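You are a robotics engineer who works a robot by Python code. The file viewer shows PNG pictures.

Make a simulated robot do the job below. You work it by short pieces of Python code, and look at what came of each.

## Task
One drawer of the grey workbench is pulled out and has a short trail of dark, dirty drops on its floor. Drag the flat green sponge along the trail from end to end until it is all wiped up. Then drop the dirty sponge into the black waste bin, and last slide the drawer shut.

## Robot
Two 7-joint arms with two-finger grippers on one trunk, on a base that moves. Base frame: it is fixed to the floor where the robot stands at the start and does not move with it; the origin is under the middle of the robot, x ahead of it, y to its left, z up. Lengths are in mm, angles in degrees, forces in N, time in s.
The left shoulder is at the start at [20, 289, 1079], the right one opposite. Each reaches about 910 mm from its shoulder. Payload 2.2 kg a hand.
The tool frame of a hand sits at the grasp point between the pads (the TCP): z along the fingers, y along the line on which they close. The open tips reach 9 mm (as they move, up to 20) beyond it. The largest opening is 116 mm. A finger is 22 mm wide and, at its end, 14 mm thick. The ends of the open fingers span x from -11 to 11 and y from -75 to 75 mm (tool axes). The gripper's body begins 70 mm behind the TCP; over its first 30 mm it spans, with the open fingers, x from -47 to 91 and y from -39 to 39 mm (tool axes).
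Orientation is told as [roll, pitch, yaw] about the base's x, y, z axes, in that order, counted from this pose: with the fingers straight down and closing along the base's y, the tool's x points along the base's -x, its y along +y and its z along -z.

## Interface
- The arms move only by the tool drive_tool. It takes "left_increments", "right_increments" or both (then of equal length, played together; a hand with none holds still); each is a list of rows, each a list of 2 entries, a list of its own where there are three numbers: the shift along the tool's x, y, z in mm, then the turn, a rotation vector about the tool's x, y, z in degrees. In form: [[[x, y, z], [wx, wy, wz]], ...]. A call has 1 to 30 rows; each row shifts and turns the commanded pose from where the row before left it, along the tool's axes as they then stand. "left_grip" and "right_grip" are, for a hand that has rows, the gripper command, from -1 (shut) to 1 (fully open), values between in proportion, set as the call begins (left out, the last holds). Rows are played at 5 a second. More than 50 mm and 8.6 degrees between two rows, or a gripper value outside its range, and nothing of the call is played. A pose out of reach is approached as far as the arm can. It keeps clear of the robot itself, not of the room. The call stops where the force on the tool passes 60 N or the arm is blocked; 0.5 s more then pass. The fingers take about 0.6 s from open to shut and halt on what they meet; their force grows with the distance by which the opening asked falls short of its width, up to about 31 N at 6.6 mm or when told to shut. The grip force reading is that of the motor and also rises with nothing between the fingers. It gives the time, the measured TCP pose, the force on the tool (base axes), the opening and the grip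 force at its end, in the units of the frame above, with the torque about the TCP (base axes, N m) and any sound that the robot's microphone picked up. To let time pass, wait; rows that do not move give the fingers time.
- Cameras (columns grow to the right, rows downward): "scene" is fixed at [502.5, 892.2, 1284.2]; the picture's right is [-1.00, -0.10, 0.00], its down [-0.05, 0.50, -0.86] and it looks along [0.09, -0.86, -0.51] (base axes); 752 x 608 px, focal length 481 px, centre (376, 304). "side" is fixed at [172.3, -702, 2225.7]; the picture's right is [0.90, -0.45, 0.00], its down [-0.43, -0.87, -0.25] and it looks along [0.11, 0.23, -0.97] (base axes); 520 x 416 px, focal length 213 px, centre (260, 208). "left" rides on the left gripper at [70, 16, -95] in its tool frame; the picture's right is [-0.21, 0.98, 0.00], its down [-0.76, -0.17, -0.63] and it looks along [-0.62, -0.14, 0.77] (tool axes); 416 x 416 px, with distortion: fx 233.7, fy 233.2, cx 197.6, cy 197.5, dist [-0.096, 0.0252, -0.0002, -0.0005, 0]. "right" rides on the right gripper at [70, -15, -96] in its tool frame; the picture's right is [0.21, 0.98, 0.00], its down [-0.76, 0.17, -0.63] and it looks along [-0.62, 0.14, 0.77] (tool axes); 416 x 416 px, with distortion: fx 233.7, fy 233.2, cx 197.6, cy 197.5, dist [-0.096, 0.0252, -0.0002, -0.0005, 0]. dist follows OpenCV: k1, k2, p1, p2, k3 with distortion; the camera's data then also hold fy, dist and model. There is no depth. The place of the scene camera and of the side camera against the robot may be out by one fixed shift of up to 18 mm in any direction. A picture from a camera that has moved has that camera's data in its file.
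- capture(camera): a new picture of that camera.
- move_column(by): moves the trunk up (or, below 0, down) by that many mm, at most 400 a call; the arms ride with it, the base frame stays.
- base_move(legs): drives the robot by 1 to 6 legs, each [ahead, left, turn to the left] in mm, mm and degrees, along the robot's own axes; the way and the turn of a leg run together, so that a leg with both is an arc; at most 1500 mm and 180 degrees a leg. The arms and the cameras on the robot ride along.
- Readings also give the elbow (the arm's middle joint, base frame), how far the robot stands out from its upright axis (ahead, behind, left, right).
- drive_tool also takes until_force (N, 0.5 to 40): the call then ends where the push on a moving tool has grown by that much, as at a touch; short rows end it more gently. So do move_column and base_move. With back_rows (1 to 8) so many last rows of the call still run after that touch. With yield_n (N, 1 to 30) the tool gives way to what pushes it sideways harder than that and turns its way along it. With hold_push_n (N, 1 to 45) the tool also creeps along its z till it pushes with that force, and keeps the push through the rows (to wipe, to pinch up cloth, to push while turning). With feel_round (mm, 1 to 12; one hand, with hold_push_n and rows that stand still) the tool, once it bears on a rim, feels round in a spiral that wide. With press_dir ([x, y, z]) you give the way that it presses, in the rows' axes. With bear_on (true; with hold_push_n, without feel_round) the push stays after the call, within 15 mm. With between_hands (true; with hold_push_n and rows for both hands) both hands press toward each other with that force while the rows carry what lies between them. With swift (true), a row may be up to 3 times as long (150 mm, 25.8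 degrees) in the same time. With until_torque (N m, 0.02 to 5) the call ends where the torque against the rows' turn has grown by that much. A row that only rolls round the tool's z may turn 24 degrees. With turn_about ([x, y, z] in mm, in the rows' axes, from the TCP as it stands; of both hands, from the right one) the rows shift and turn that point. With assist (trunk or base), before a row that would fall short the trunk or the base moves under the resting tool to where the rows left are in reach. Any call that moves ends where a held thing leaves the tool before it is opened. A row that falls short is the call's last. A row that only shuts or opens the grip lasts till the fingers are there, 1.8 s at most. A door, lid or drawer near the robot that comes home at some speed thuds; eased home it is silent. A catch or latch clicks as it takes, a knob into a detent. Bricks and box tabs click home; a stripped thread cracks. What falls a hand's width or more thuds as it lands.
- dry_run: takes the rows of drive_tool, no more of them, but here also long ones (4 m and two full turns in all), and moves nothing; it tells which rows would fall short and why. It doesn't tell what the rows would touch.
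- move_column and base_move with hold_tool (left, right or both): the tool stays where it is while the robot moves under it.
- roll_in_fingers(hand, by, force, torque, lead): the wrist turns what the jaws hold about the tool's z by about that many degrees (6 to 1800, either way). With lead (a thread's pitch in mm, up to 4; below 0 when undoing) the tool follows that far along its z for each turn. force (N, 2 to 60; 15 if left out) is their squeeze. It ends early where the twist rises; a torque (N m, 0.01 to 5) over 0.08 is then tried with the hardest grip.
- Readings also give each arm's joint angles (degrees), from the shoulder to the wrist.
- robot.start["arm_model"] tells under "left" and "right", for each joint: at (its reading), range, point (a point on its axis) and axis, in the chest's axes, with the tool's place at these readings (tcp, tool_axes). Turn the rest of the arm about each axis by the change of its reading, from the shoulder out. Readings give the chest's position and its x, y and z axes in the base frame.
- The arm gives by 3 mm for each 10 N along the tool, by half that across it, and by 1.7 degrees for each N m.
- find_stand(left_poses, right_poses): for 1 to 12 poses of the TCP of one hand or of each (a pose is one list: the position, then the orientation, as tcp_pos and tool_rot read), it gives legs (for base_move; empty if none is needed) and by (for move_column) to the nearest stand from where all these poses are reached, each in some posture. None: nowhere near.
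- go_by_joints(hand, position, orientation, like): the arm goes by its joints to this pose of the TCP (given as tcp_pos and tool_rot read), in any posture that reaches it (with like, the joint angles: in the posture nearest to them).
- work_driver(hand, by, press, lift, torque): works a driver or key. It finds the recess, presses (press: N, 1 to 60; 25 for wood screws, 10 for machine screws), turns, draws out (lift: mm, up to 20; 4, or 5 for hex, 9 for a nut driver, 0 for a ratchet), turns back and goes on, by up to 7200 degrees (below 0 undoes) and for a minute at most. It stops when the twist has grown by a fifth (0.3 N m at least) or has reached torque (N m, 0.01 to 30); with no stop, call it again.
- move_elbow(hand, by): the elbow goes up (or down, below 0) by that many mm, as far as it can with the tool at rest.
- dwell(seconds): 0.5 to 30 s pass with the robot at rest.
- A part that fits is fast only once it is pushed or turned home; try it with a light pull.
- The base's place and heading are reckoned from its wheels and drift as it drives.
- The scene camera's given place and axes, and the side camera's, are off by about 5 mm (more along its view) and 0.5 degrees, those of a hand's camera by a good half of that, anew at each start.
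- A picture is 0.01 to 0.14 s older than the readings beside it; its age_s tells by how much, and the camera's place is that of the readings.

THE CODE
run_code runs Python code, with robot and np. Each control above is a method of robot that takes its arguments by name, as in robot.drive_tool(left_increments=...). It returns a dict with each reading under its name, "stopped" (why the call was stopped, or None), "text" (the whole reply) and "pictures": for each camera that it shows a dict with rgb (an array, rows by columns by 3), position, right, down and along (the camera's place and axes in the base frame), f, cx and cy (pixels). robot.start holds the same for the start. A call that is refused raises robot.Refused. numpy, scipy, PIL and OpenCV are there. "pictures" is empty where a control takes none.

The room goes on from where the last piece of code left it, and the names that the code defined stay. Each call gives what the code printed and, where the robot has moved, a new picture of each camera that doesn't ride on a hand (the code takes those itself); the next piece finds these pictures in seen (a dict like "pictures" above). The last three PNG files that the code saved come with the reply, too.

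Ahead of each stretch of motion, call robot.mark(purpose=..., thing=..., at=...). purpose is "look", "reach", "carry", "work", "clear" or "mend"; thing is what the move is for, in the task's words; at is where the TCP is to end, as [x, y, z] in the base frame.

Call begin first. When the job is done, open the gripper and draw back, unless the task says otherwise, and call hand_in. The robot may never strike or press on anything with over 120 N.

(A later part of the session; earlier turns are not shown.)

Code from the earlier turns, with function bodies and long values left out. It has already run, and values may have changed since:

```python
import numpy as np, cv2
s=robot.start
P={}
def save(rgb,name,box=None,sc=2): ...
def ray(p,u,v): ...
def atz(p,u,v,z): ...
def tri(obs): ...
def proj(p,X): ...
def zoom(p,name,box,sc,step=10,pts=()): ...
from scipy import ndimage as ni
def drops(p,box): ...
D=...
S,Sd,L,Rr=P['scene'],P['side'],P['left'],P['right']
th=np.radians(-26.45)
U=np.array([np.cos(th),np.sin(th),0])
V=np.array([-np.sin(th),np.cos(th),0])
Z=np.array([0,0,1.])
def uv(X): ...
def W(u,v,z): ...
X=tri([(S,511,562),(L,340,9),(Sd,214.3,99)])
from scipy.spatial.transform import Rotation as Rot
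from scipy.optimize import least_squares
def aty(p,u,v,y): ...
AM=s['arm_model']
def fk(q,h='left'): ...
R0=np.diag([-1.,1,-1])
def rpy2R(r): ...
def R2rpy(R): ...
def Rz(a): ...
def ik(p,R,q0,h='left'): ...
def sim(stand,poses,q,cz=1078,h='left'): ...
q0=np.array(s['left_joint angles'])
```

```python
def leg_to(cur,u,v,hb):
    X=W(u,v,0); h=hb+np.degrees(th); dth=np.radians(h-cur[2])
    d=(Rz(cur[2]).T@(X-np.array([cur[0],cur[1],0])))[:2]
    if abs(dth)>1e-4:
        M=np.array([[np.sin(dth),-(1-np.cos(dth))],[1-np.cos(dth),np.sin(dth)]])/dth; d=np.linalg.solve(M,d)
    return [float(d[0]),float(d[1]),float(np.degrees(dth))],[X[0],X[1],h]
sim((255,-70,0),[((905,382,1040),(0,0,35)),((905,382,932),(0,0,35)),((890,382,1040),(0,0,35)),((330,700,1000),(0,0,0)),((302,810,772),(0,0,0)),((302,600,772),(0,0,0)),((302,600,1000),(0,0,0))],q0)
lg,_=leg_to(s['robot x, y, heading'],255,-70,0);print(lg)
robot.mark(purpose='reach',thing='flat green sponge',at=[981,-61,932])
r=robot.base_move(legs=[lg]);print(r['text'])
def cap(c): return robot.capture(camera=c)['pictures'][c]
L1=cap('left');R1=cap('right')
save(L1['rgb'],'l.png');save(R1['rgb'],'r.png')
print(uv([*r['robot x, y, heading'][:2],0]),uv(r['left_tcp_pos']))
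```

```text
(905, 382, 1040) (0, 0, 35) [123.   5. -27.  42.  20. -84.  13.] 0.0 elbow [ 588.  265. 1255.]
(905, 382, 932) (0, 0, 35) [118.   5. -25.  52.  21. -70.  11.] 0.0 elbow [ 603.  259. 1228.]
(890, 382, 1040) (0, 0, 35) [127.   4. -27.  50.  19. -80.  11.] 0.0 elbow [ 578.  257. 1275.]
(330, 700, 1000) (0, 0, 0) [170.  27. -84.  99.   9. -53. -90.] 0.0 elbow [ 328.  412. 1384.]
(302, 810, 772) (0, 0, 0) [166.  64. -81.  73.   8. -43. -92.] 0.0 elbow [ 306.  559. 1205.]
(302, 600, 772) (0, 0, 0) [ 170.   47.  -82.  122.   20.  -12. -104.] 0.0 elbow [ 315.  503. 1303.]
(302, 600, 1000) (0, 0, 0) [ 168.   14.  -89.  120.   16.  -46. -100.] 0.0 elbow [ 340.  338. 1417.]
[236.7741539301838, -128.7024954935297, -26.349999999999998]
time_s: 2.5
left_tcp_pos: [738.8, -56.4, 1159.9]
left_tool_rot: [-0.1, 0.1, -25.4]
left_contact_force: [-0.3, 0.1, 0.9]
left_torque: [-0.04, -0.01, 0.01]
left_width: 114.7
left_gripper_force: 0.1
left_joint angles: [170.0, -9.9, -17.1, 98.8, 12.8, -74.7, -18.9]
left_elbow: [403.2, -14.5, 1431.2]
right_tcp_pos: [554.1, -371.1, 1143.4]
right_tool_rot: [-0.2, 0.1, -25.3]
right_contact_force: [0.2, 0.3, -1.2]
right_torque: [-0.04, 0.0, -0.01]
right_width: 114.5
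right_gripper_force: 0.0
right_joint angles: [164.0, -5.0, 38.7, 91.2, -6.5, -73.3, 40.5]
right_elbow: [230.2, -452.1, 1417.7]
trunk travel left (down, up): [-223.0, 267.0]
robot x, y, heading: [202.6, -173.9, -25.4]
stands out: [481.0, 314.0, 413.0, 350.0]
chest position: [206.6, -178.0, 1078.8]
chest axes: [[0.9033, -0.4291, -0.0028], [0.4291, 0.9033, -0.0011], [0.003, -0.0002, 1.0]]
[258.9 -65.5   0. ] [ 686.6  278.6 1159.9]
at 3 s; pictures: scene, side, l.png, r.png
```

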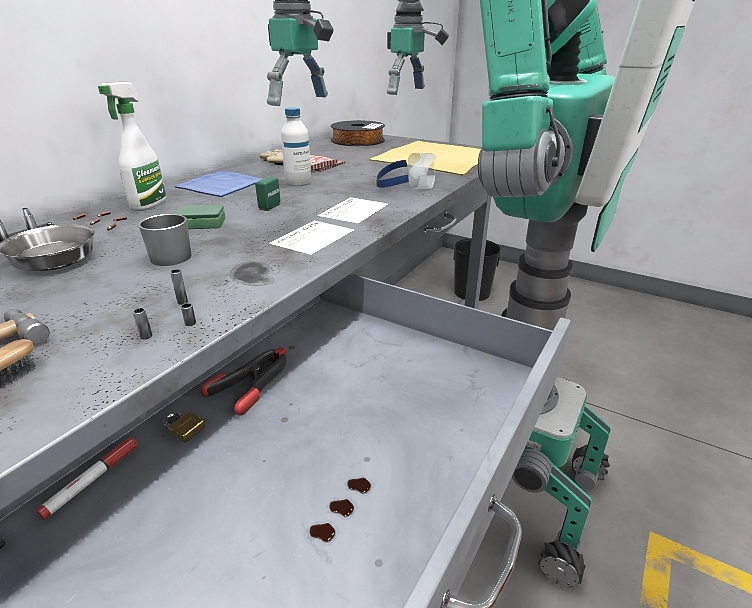

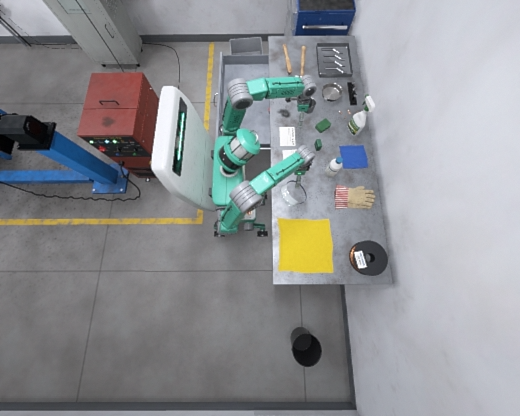

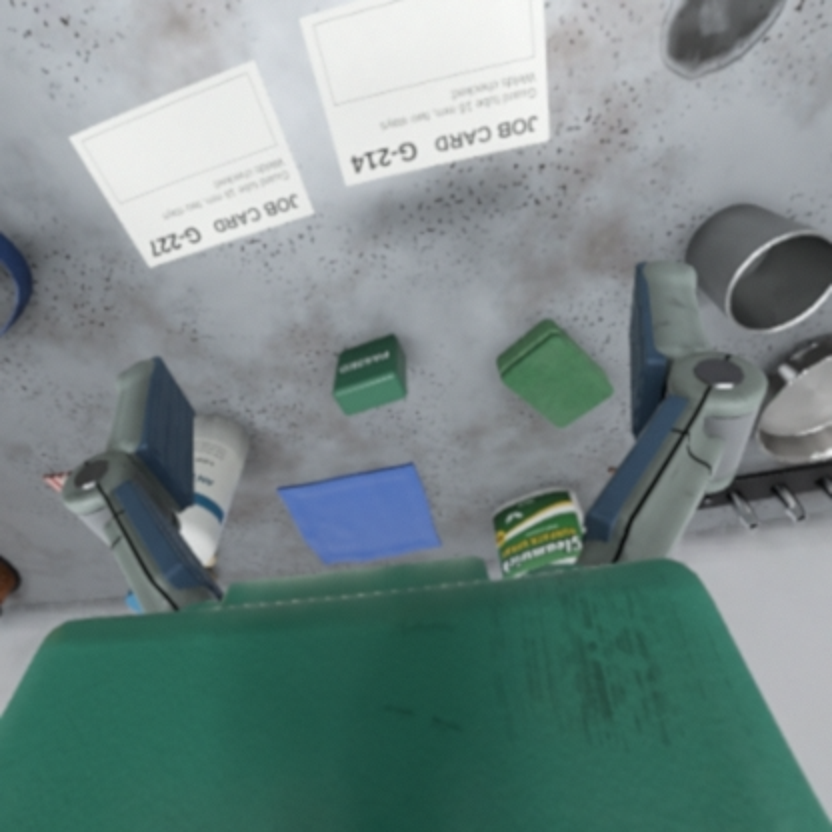

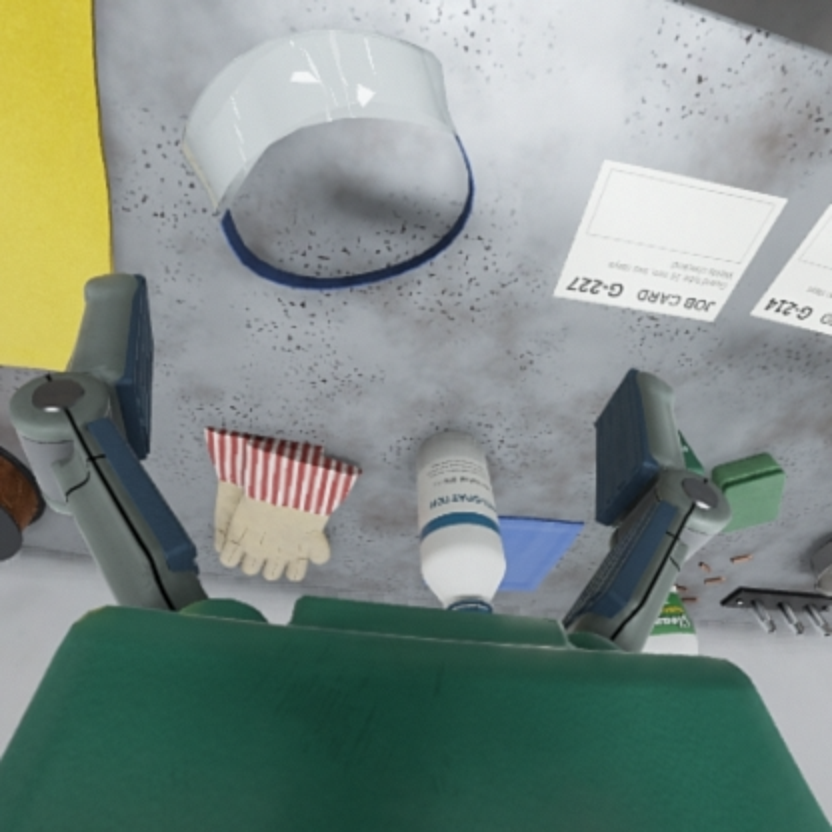

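```python
h=lambda x:x/2-.25
print('paper',tri([(L1,h(152),h(267)),(R1,h(554),h(295))]),tri([(L1,h(315),h(212)),(R1,h(715),h(322))]),tri([(L1,h(346),h(186)),(R1,h(750),h(314))]),tri([(L1,h(255),h(61)),(R1,h(788),h(199))]))
print('paper w scene',tri([(L1,h(346),h(186)),(S,313,220)]),tri([(L1,h(550),h(141)),(S,268.3,243)]))
for z in (930,935):
    c=np.array([atz(L1,h(u),h(v),z) for u,v in [(556,331),(499,375),(561,429),(614,392)]]);print(c.round(),c.mean(0).round(1))
    a=(c[2]+c[3]-c[0]-c[1])/2;b=(c[0]+c[3]-c[1]-c[2])/2
    print(np.linalg.norm(a),np.linalg.norm(b),np.degrees(np.arctan2(a[1],a[0])),np.degrees(np.arctan2(b[1],b[0]))-90)
print(atz(L1,h(548),h(318),903),atz(L1,h(496),h(359),903))
print(tri([(L1,h(556),h(331)),(S,218,214)]),tri([(L1,h(499),h(375)),(S,222.8,204.5)]),tri([(L1,h(561),h(429)),(S,179.5,204.7)]),tri([(L1,h(548),h(318)),(S,219.8,227.5)]))
zoom(L1,'a.png',(235,145,320,225),10,5)
from scipy.interpolate import PchipInterpolator
from scipy.spatial.transform import Slerp
def rows_from(poses):
    out=[]
    for (p0,Ra),(p1,Rb) in zip(poses[:-1],poses[1:]):
        out.append([(Ra.T@(p1-p0)).round(3).tolist(),np.degrees(Rot.from_matrix(Ra.T@Rb).as_rotvec()).round(3).tolist()])
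    return out
def path(p0,r0,wps,step=40,rstep=7,n=None,ease=True):
    ps=np.array([p0]+[w[0] for w in wps],float);Rs=Rot.from_matrix([rpy2R(r0)]+[rpy2R(w[1]) for w in wps])
    seg=[max(np.linalg.norm(ps[i+1]-ps[i])/step,np.degrees((Rs[i].inv()*Rs[i+1]).magnitude())/rstep,1e-3) for i in range(len(wps))]
    t=np.r_[0,np.cumsum(seg)];f=PchipInterpolator(t,ps);sl=Slerp(t,Rs)
    N=n or int(np.ceil(t[-1]))
    while True:
        w=np.ones(N)
        if ease and N>=4: w[0]=w[-1]=.45; w[-2]=.8
        tt=np.clip(np.r_[0,np.cumsum(w)]/w.sum()*t[-1],0,t[-1])
        rows=rows_from([(f(x),sl(x).as_matrix()) for x in tt])
        if n or (max(np.linalg.norm(a) for a,b in rows)<=min(49,step*1.2) and max(np.linalg.norm(b) for a,b in rows)<=8.4): return rows
        N+=1
rows=path(r['left_tcp_pos'],r['left_tool_rot'],[((935,-60,1085),(0,0,3)),((978,-62,1005),(0,0,8))])
print(len(rows),robot.dry_run(left_increments=rows)['text'])
```

```text
paper (array([ 678.8, -267.5,  899.8]), [1.3, 1.3]) (array([ 731.1, -130.1,  903.8]), [1.9, 1.9]) (array([730.9, -99.4, 902.5]), [1.3, 1.3]) (array([634.8, -92.9, 902.1]), [0.3, 0.3])
paper w scene (array([734.5, -96.6, 907.3]), [5.4, 5.4]) (array([796.7,  34.4, 904.7]), [5.3, 5.3])
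[[ 915.  -31.  930.]
 [ 925.  -91.  930.]
 [1019.  -76.  930.]
 [1007.  -17.  930.]] [966.6 -53.6 930. ]
94.03965511774926 60.51455168052181 9.213456895620126 10.94396166757808
[[ 911.  -31.  935.]
 [ 922.  -90.  935.]
 [1014.  -75.  935.]
 [1002.  -17.  935.]] [962.2 -53.  935. ]
92.59333621406176 59.583844949046515 9.21345689562015 10.943961667577966
[918.1132374  -32.48912514 903.        ] [928.12252796 -90.48872964 903.        ]
(array([919.2, -30.2, 935. ]), [6.5, 6.5]) (array([931.1, -89.8, 934.5]), [7.3, 7.3]) (array([1023.5,  -74.6,  935.4]), [6.9, 6.9]) (array([922.4, -31.7, 905.5]), [5.0, 5.0])
9 every row is in reach
at 3 s; pictures: scene, side, a.png
```

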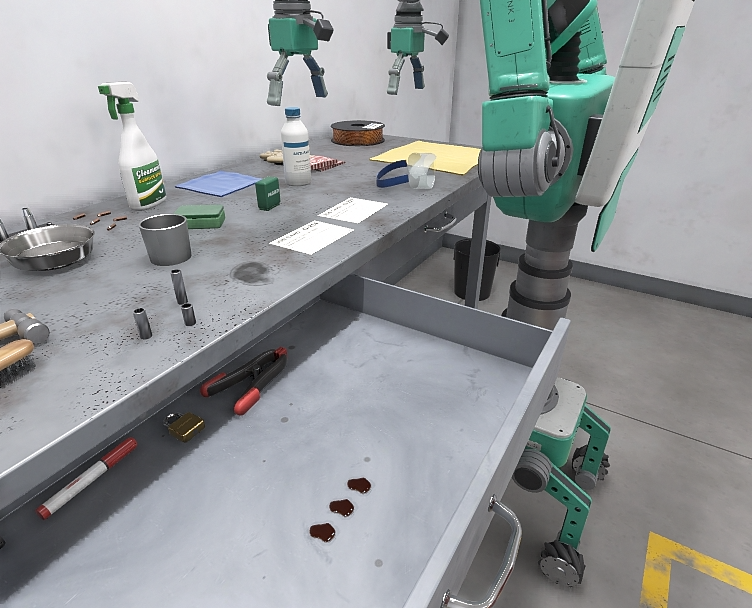

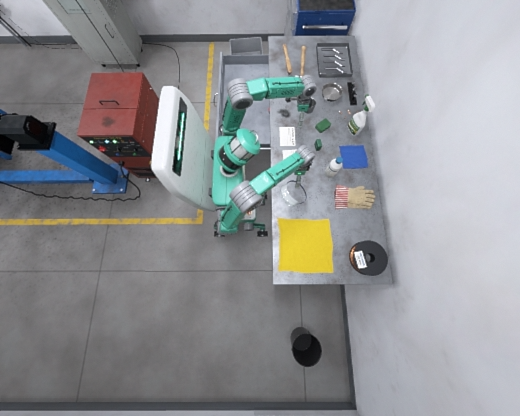

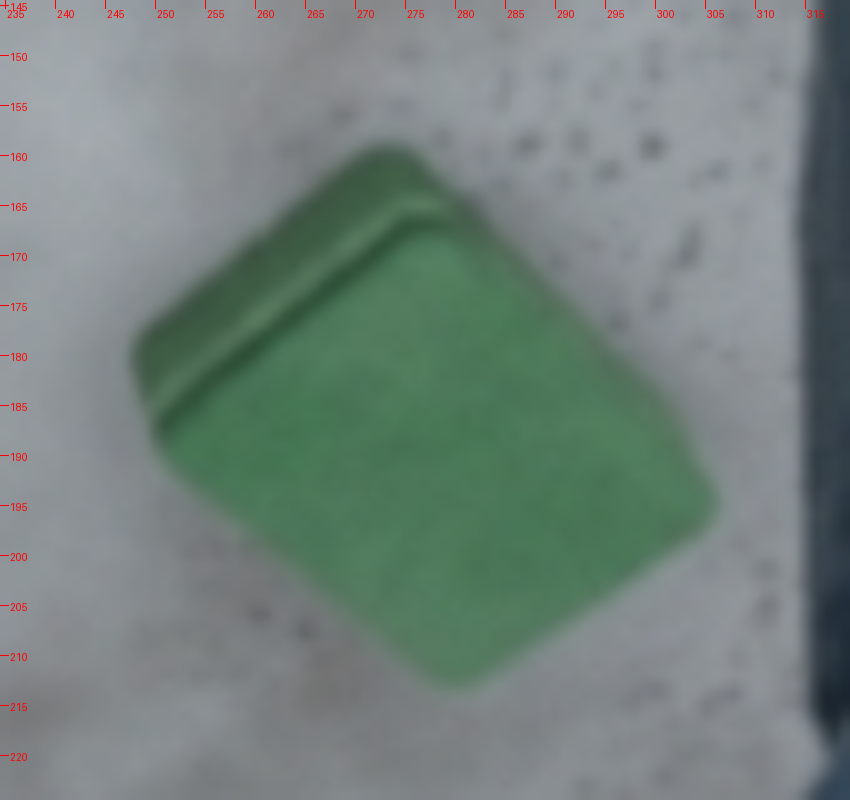

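```python
def show(r):
    for k in ['stopped','time_s','left_tcp_pos','left_tool_rot','left_contact_force','left_torque','left_width','left_gripper_force','left_joint angles','left_elbow','robot x, y, heading','chest position']: print(k,r.get(k))
robot.mark(purpose='reach',thing='flat green sponge',at=[966,-54,930])
rows=path(r['left_tcp_pos'],r['left_tool_rot'],[((915,-55,1085),(0,0,3)),((965,-54,990),(0,0,10))])
r=robot.drive_tool(left_increments=rows,left_grip=0.6);show(r)
L2=cap('left');zoom(L2,'l.png',(60,60,360,320),3.5,20)
```

```text
stopped None
time_s 5.5
left_tcp_pos [963.5, -57.5, 991.4]
left_tool_rot [-0.2, 0.0, 10.1]
left_contact_force [-0.1, 0.3, 0.0]
left_torque [-0.01, -0.02, 0.02]
left_width 91.7
left_gripper_force 0.0
left_joint angles [127.8, 1.4, -25.2, 59.6, 20.0, -71.5, 11.9]
left_elbow [631.8, -35.6, 1283.5]
robot x, y, heading [202.7, -173.7, -25.4]
chest position [208.2, -177.3, 1078.9]
at 5 s; pictures: scene, side, l.png
```

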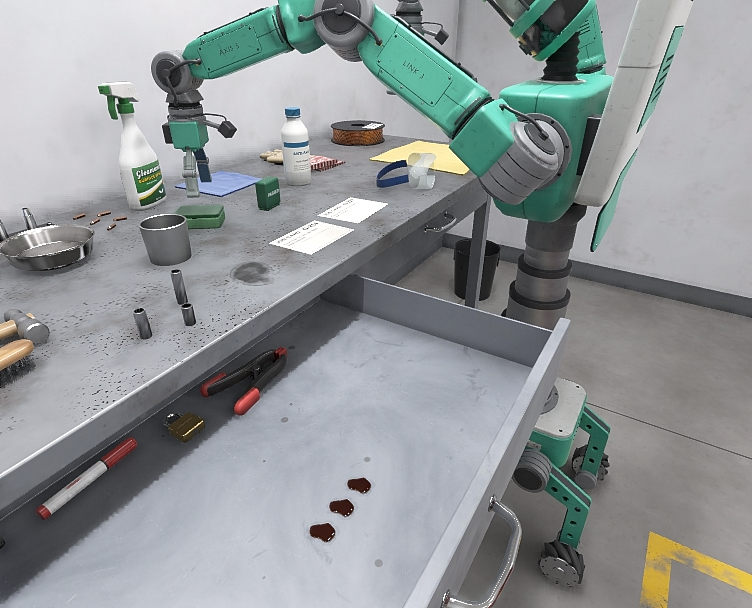

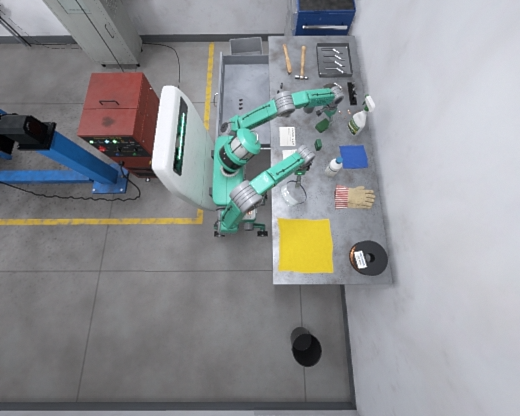

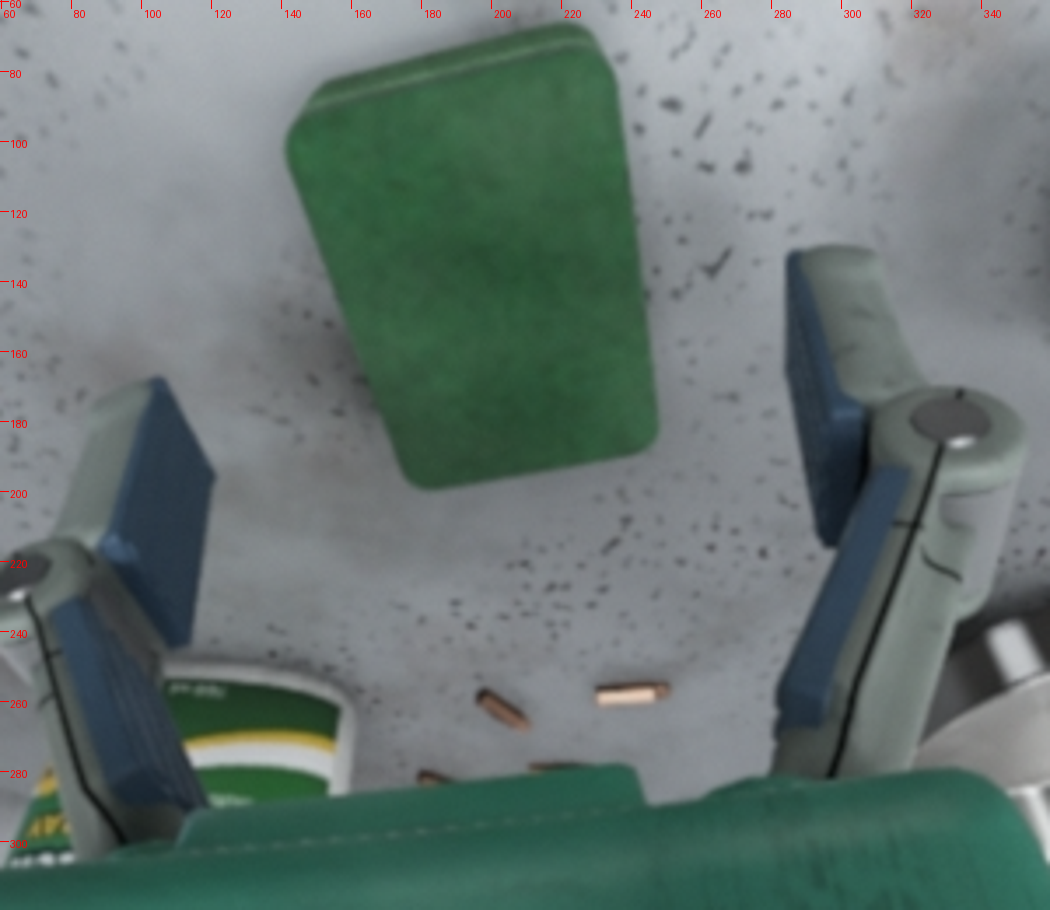

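```python
c2=[(234,70),(138,95),(177,201),(249,186)]
c1=[(277.5,166.5),(249,189),(280,215),(308,195)]
for a,b in zip(c1,c2): print(tri([(L1,*a),(L2,*b)]))
print('speck',tri([(L1,299.7,159),(L2,251,89.5)]),tri([(L1,303.5,169.5),(L2,260,95.5)]))
for z in (930,934):
    c=np.array([atz(L2,u,v,z) for u,v in c2]);print(c.round(),c.mean(0).round(1))
    a=(c[2]+c[3]-c[0]-c[1])/2;b=(c[0]+c[3]-c[1]-c[2])/2
    print(np.linalg.norm(a),np.linalg.norm(b),np.degrees(np.arctan2(a[1],a[0])),np.degrees(np.arctan2(b[1],b[0]))-90)
# finger tips in tool frame
def tool_ray(p,r,u,v):
    o,d=ray(p,u,v);R=rpy2R(r['left_tool_rot']);return R.T@(o-r['left_tcp_pos']),R.T@d
for (u,v,y) in [(105,167,-45.8),(121,195,-45.8),(284.5,132,45.8),(284,165,45.8)]:
    o,d=tool_ray(L2,r,u,v);print((o+d*(y-o[1])/d[1]).round(1))
# plane sweep of the bench top
def ortho(p,z,x0,x1,y0,y1,res=1.):
    xs,ys=np.meshgrid(np.arange(x0,x1,res),np.arange(y0,y1,res));X=np.stack([xs,ys,np.full_like(xs,z)],-1)
    m=proj(p,X).astype(np.float32);return cv2.remap(p['rgb'].astype(np.float32).mean(2),m[0],m[1],cv2.INTER_LINEAR)
for z in range(892,915,3):
    a=ortho(L1,z,900,975,-12,22);b=ortho(L2,z,892,983,-20,30)
    f=lambda a:ni.gaussian_filter(a,1)-ni.gaussian_filter(a,5)
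    m=cv2.matchTemplate(f(b),f(a),cv2.TM_CCOEFF_NORMED);i=np.unravel_index(m.argmax(),m.shape);print(z,m.max().round(2),np.array(i)-8)
```

```text
(array([920.2, -33. , 925.3]), [0.1, 0.1])
(array([933. , -95.7, 924.4]), [1.0, 1.0])
(array([1031. ,  -79.3,  920.1]), [0.6, 0.6])
(array([1016. ,  -14.2,  920.4]), [0.2, 0.2])
speck (array([942.5,  -5.8, 901.1]), [10.8, 10.8]) (array([937. ,  -8.8, 937.5]), [9.5, 9.5])
[[ 919.  -34.  930.]
 [ 932.  -95.  930.]
 [1023.  -78.  930.]
 [1009.  -17.  930.]] [970.5 -56.  930. ]
91.65749983026848 63.01879971594892 10.652267075120323 12.05934369500271
[[ 919.  -34.  934.]
 [ 931.  -94.  934.]
 [1019.  -78.  934.]
 [1006.  -18.  934.]] [968.5 -56.  934. ]
89.31780615240588 61.41015135051308 10.652267075120324 12.059343695002653
[ 18.9 -45.8   8.2]
[ -1.2 -45.8   9. ]
[18.7 45.8  7.5]
[-0.2 45.8  8.1]
892 0.77 [-1  0]
895 0.75 [-1  2]
898 0.72 [-2  3]
901 0.72 [-3  4]
904 0.72 [-4  5]
907 0.69 [-4  7]
910 0.68 [-5  8]
913 0.64 [-6  8]
at 5 s; pictures: none, as the robot has not moved
```

```python
S2=seen['scene'];Rt=rpy2R(r['left_tool_rot']);T=np.array(r['left_tcp_pos'])
pts=[T+Rt@np.array([x,y,14]) for x in(-11,11) for y in(-45.8,59.8)]
zoom(S2,'a.png',(160,140,240,235),11,5,pts)
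print([proj(S2,p).round(1) for p in pts])
```

```text
[array([201.8, 184.8]), array([189.4, 200.5]), array([212.1, 184.6]), array([200.7, 200.2])]
at 5 s; pictures: a.png
```

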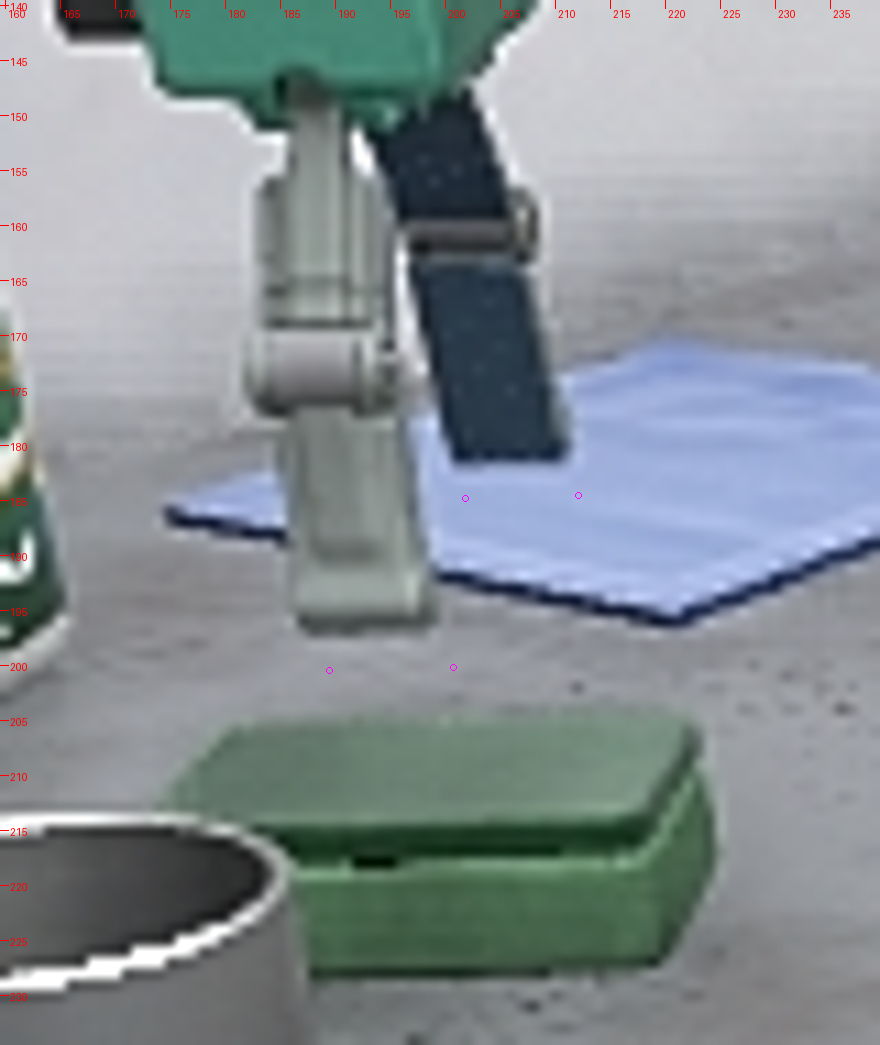

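```python
robot.mark(purpose='reach',thing='flat green sponge',at=[973.5,-55.5,923.5])
rows=path(r['left_tcp_pos'],r['left_tool_rot'],[((972,-56,960),(0,0,11)),((973.5,-55.5,923.5),(0,0,11))],step=20)
r=robot.drive_tool(left_increments=rows);show(r)
L3=cap('left');zoom(L3,'l.png',(60,60,360,320),3,20)
S3=cap('scene');zoom(S3,'a.png',(160,160,240,240),11,5)
```

```text
stopped None
time_s 6.8
left_tcp_pos [973.7, -53.9, 922.5]
left_tool_rot [0.4, 0.0, 11.0]
left_contact_force [0.0, -0.2, -0.4]
left_torque [0.02, -0.02, -0.02]
left_width 91.7
left_gripper_force 0.1
left_joint angles [121.4, 1.9, -25.6, 59.4, 22.4, -66.0, 11.4]
left_elbow [649.5, -39.2, 1244.8]
robot x, y, heading [202.7, -173.6, -25.4]
chest position [208.4, -177.2, 1078.9]
at 7 s; pictures: scene, side, l.png, a.png
```

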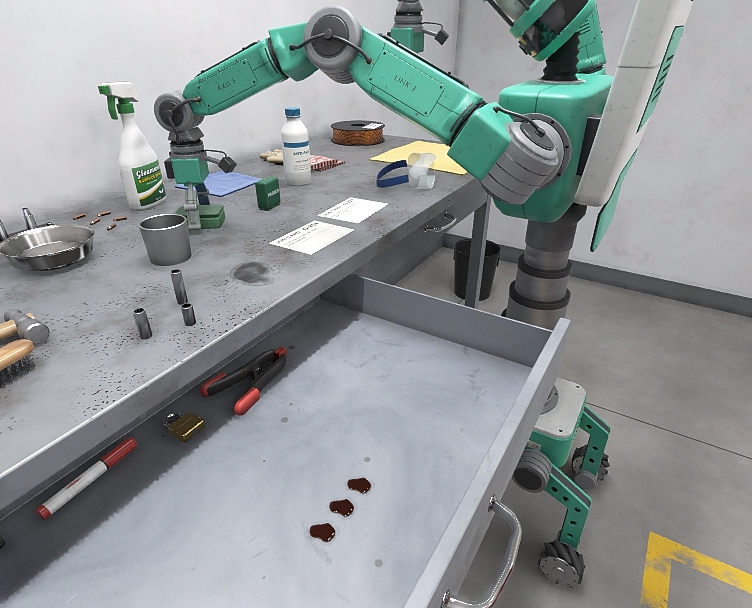

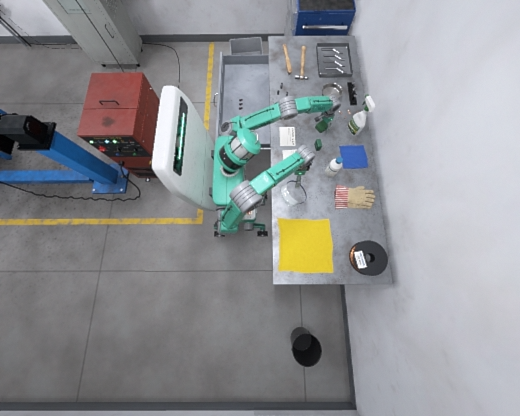

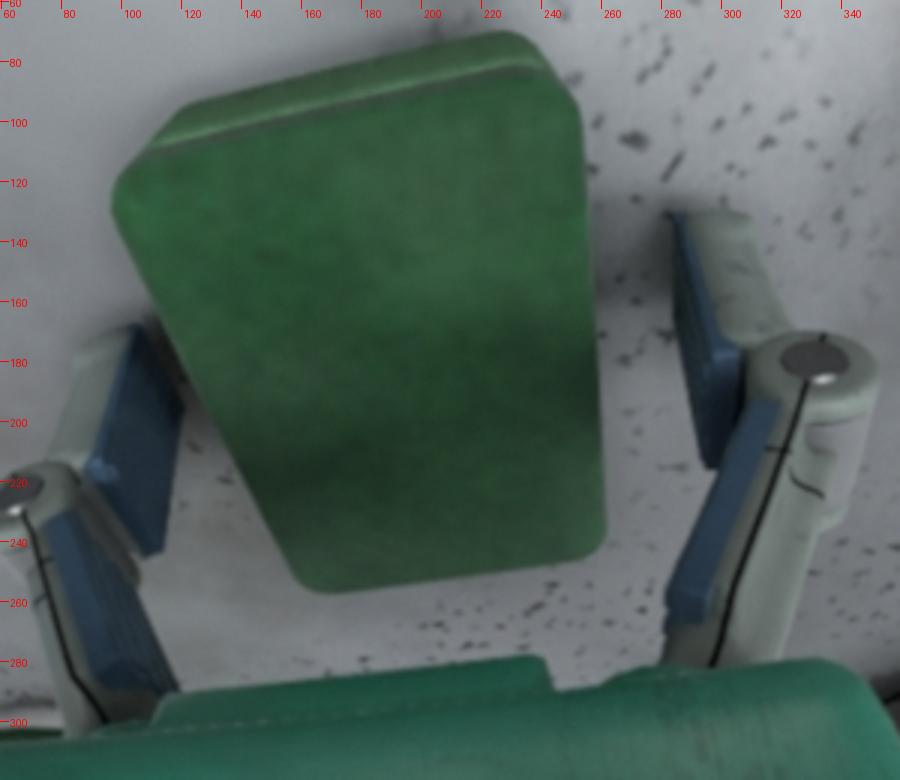

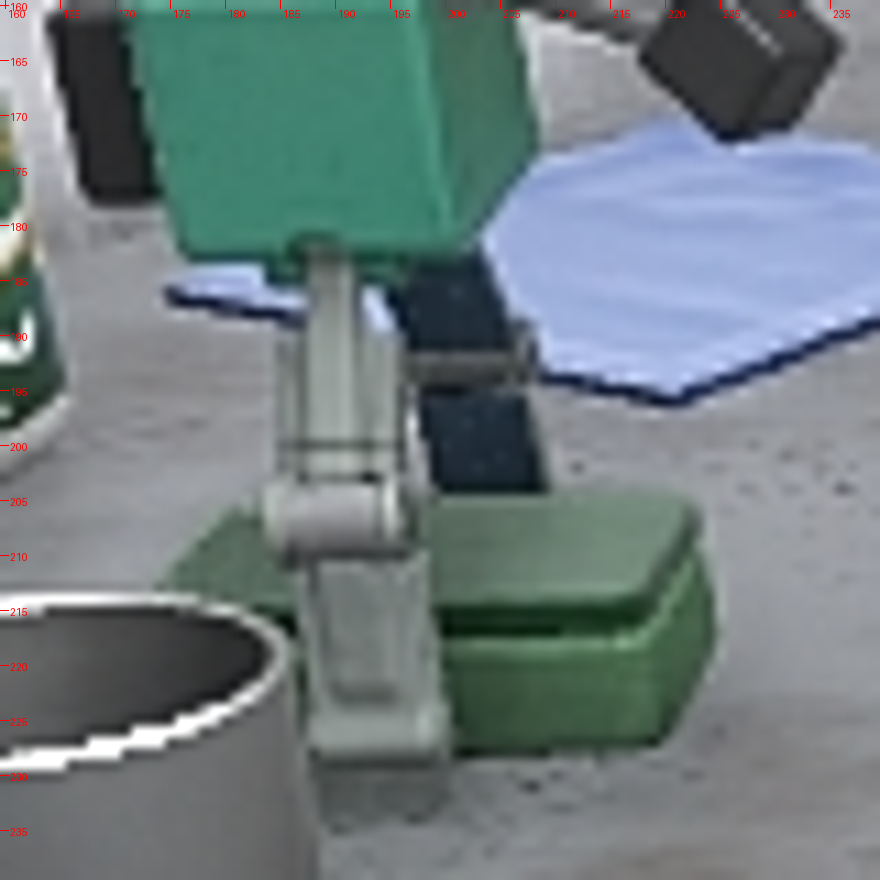

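```python
r=robot.drive_tool(left_increments=[[[0,0,0],[0,0,0]]],left_grip=-1);show(r)
L4=cap('left');zoom(L4,'l.png',(60,60,360,320),3,20)
S4=cap('scene');zoom(S4,'a.png',(160,160,240,240),11,5)
print(tri([(L2,251,89.5),(L3,270.5,106)]),tri([(L2,260,95.5),(L3,283.5,115)]))
```

```text
stopped None
time_s 9.8
left_tcp_pos [973.0, -52.6, 922.7]
left_tool_rot [0.1, 0.3, 11.1]
left_contact_force [0.5, 0.8, 0.2]
left_torque [0.0, -0.01, 0.02]
left_width 2.3
left_gripper_force 16.4
left_joint angles [121.4, 2.2, -25.4, 59.4, 22.4, -66.1, 11.3]
left_elbow [649.5, -41.8, 1245.5]
robot x, y, heading [202.7, -173.6, -25.4]
chest position [208.4, -177.2, 1078.9]
(array([938.5, -16.2, 900.9]), [0.2, 0.2]) (array([943. ,  -8.9, 901.4]), [0.3, 0.3])
at 10 s; pictures: scene, side, l.png, a.png
```

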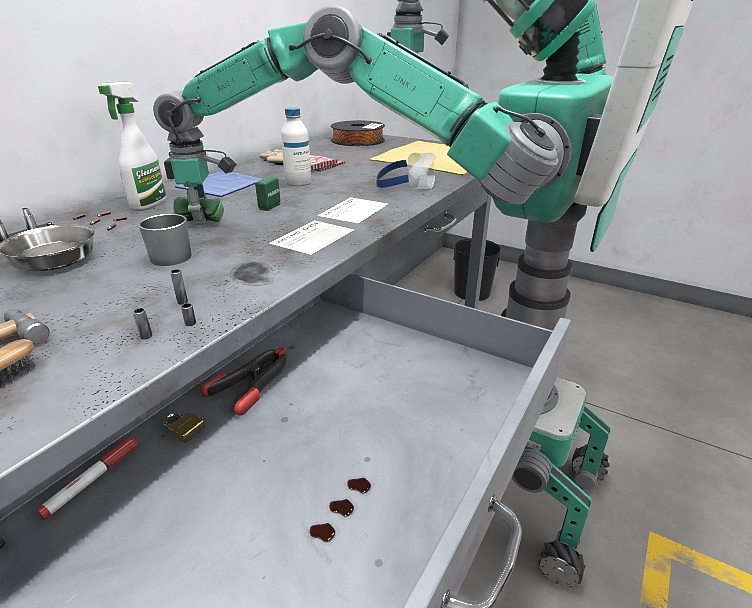

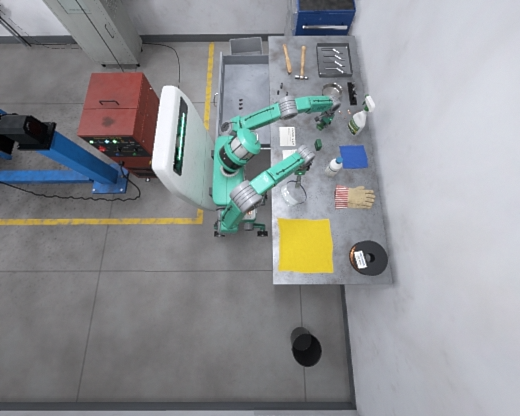

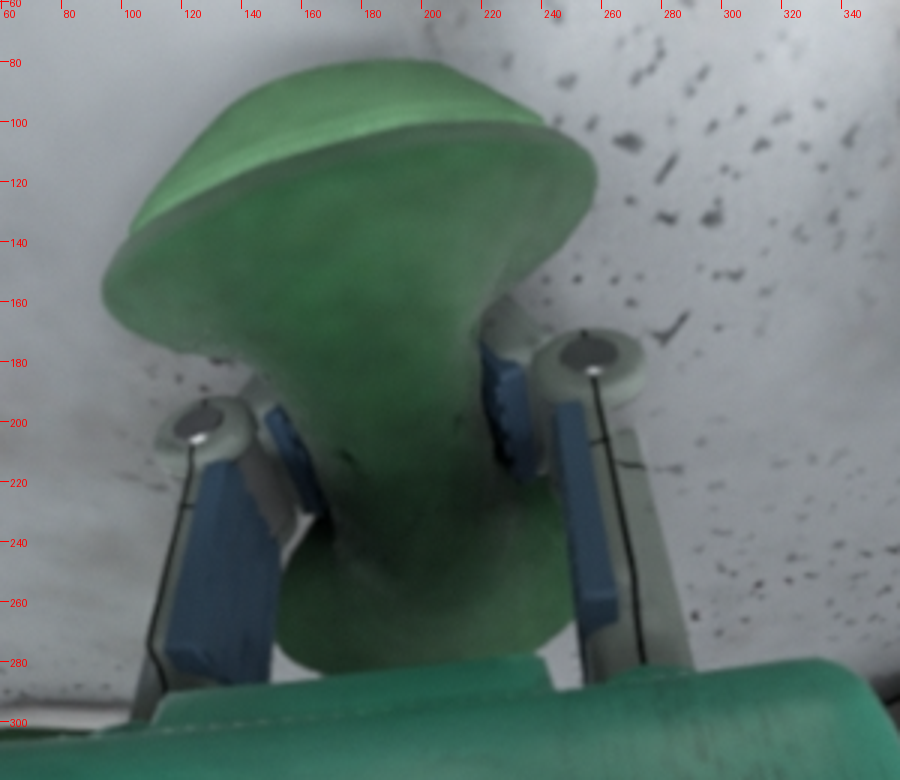

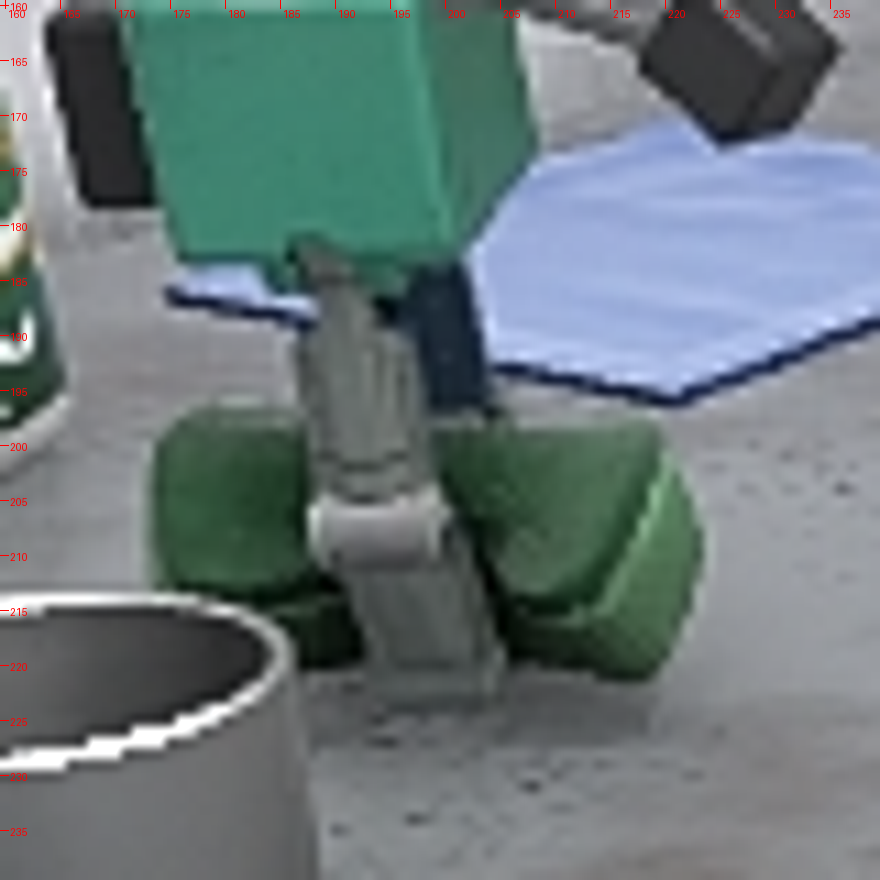

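```python
robot.mark(purpose='mend',thing='flat green sponge',at=r['left_tcp_pos'])
r=robot.drive_tool(left_increments=[[[0,0,0],[0,0,0]]],left_grip=-0.27);show(r)
L5=cap('left');zoom(L5,'l.png',(60,60,360,320),3,20)
S5=cap('scene');zoom(S5,'a.png',(160,160,240,240),11,5)
```

```text
stopped None
time_s 11.0
left_tcp_pos [973.9, -54.1, 922.7]
left_tool_rot [0.0, -0.1, 11.1]
left_contact_force [-0.5, 0.0, -0.3]
left_torque [-0.01, -0.03, 0.05]
left_width 42.5
left_gripper_force 5.9
left_joint angles [121.6, 2.1, -25.4, 59.7, 22.4, -65.5, 11.3]
left_elbow [649.5, -41.8, 1245.5]
robot x, y, heading [202.7, -173.6, -25.4]
chest position [208.4, -177.2, 1078.9]
at 11 s; pictures: scene, side, l.png, a.png
```

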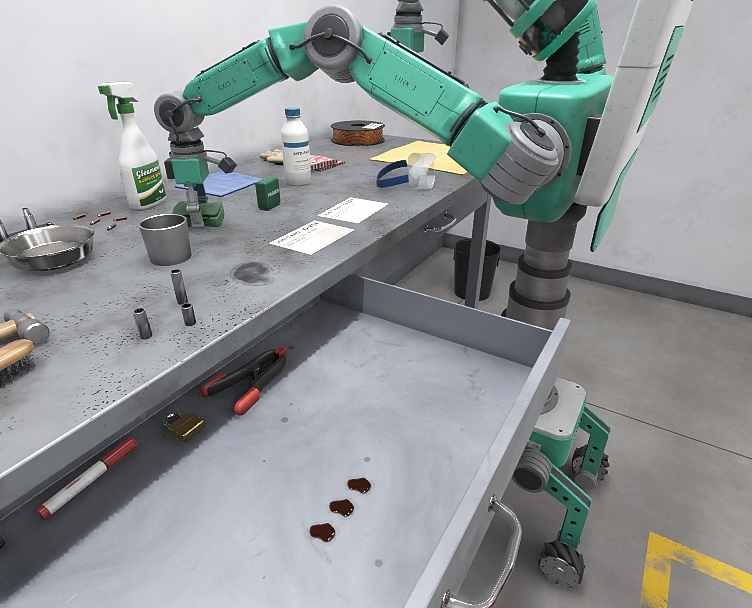

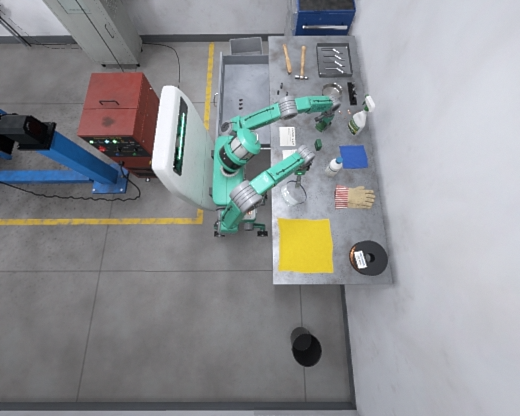

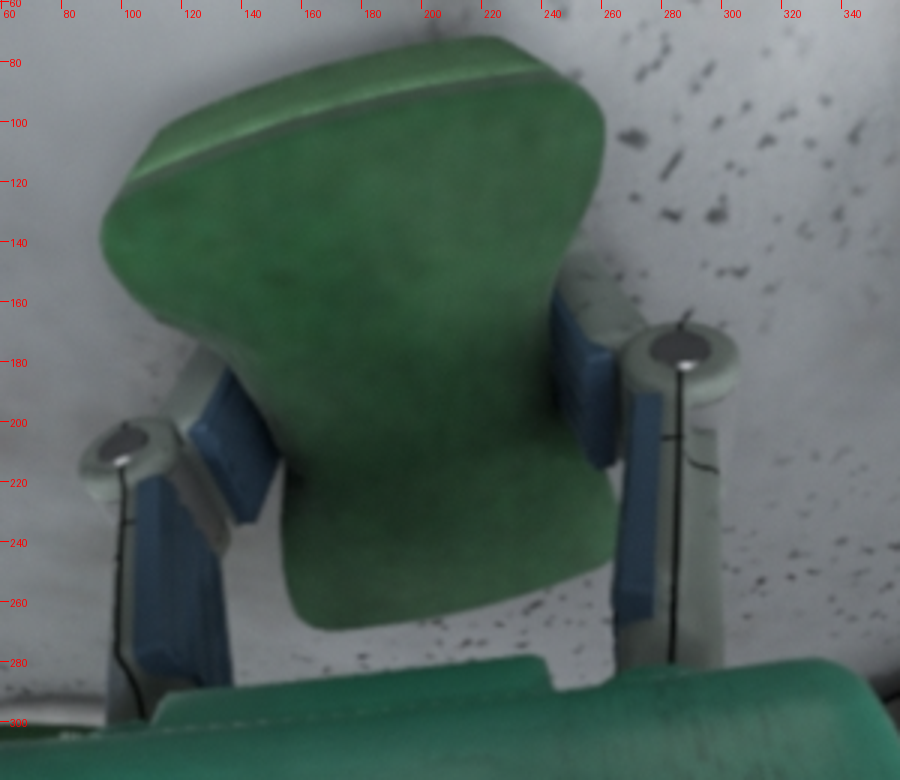

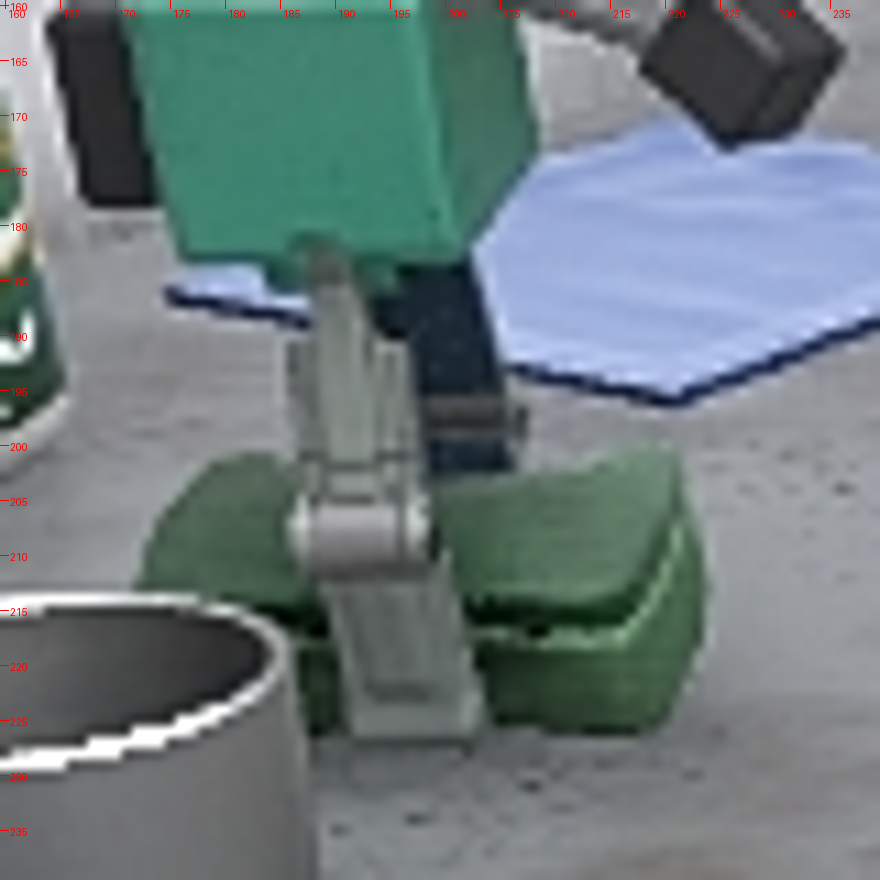

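```python
for (u,v) in [(135,181),(243,155)]:
    o,d=tool_ray(L5,r,u,v);print((o+d*(18.8-o[0])/d[0]).round(1))
c3=[(253,84),(92,121),(161,259),(262,244)]
for a,b in zip(c2,c3): print(tri([(L2,*a),(L3,*b)]))
def sc_at(u,v,y):
    o,d=tool_ray(S5,r,u,v);return (o+d*(y-o[1])/d[1]).round(1)
print('bench under sponge edge',sc_at(205,228,29),'sponge top',sc_at(205,214.3,28))
print('open tip',sc_at(194,229,57),'now tip',sc_at(197,226.8,33),'now sponge bottom',sc_at(213,226.2,29))
```

```text
[ 18.8 -21.  -12.8]
[18.8 26.5 -8.4]
(array([916.4, -36.5, 948.6]), [0.5, 0.5])
(array([933.8, -96.2, 925.1]), [0.9, 0.9])
(array([1025.4,  -78.5,  926.8]), [0.4, 0.4])
(array([1008.3,  -16.7,  930.3]), [0.1, 0.1])
bench under sponge edge [10.8 29.  15.6] sponge top [ 15.8  28.  -14.2]
open tip [-3.9 57.   6.3] now tip [-4.  33.  10.8] now sponge bottom [27.9 29.  12.1]
at 11 s; pictures: none, as the robot has not moved
```

```python
Z0=[[0,0,0],[0,0,0]]
robot.mark(purpose='mend',thing='flat green sponge',at=[974,-54,931.7])
r=robot.drive_tool(left_increments=[Z0,Z0,Z0,[[0,0,-4.5],[0,0,0]],[[0,0,-4.5],[0,0,0]]],left_grip=0.25);show(r)
S6=cap('scene');zoom(S6,'b.png',(160,160,240,240),9,5)
r=robot.drive_tool(left_increments=[Z0],left_grip=-0.25);show(r)
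L5=cap('left');zoom(L5,'l.png',(60,60,360,320),3,20)
S5=cap('scene');zoom(S5,'a.png',(160,160,240,240),11,5)
```

```text
stopped None
time_s 13.1
left_tcp_pos [972.9, -53.8, 931.8]
left_tool_rot [0.0, 0.0, 11.0]
left_contact_force [0.0, -0.3, 0.2]
left_torque [0.03, -0.03, 0.03]
left_width 71.3
left_gripper_force 0.2
left_joint angles [122.3, 2.0, -25.5, 59.5, 22.2, -66.5, 11.5]
left_elbow [649.1, -40.7, 1252.3]
robot x, y, heading [202.7, -173.6, -25.4]
chest position [208.4, -177.2, 1078.9]
stopped None
time_s 13.9
left_tcp_pos [972.6, -54.0, 932.1]
left_tool_rot [0.0, 0.1, 11.0]
left_contact_force [-1.0, -0.7, 2.3]
left_torque [0.0, 0.02, -0.01]
left_width 43.1
left_gripper_force 6.8
left_joint angles [122.3, 2.1, -25.5, 59.2, 22.1, -66.9, 11.5]
left_elbow [650.4, -41.2, 1249.1]
robot x, y, heading [202.7, -173.7, -25.4]
chest position [208.2, -177.3, 1079.0]
at 14 s; pictures: scene, side, b.png, l.png, a.png
```

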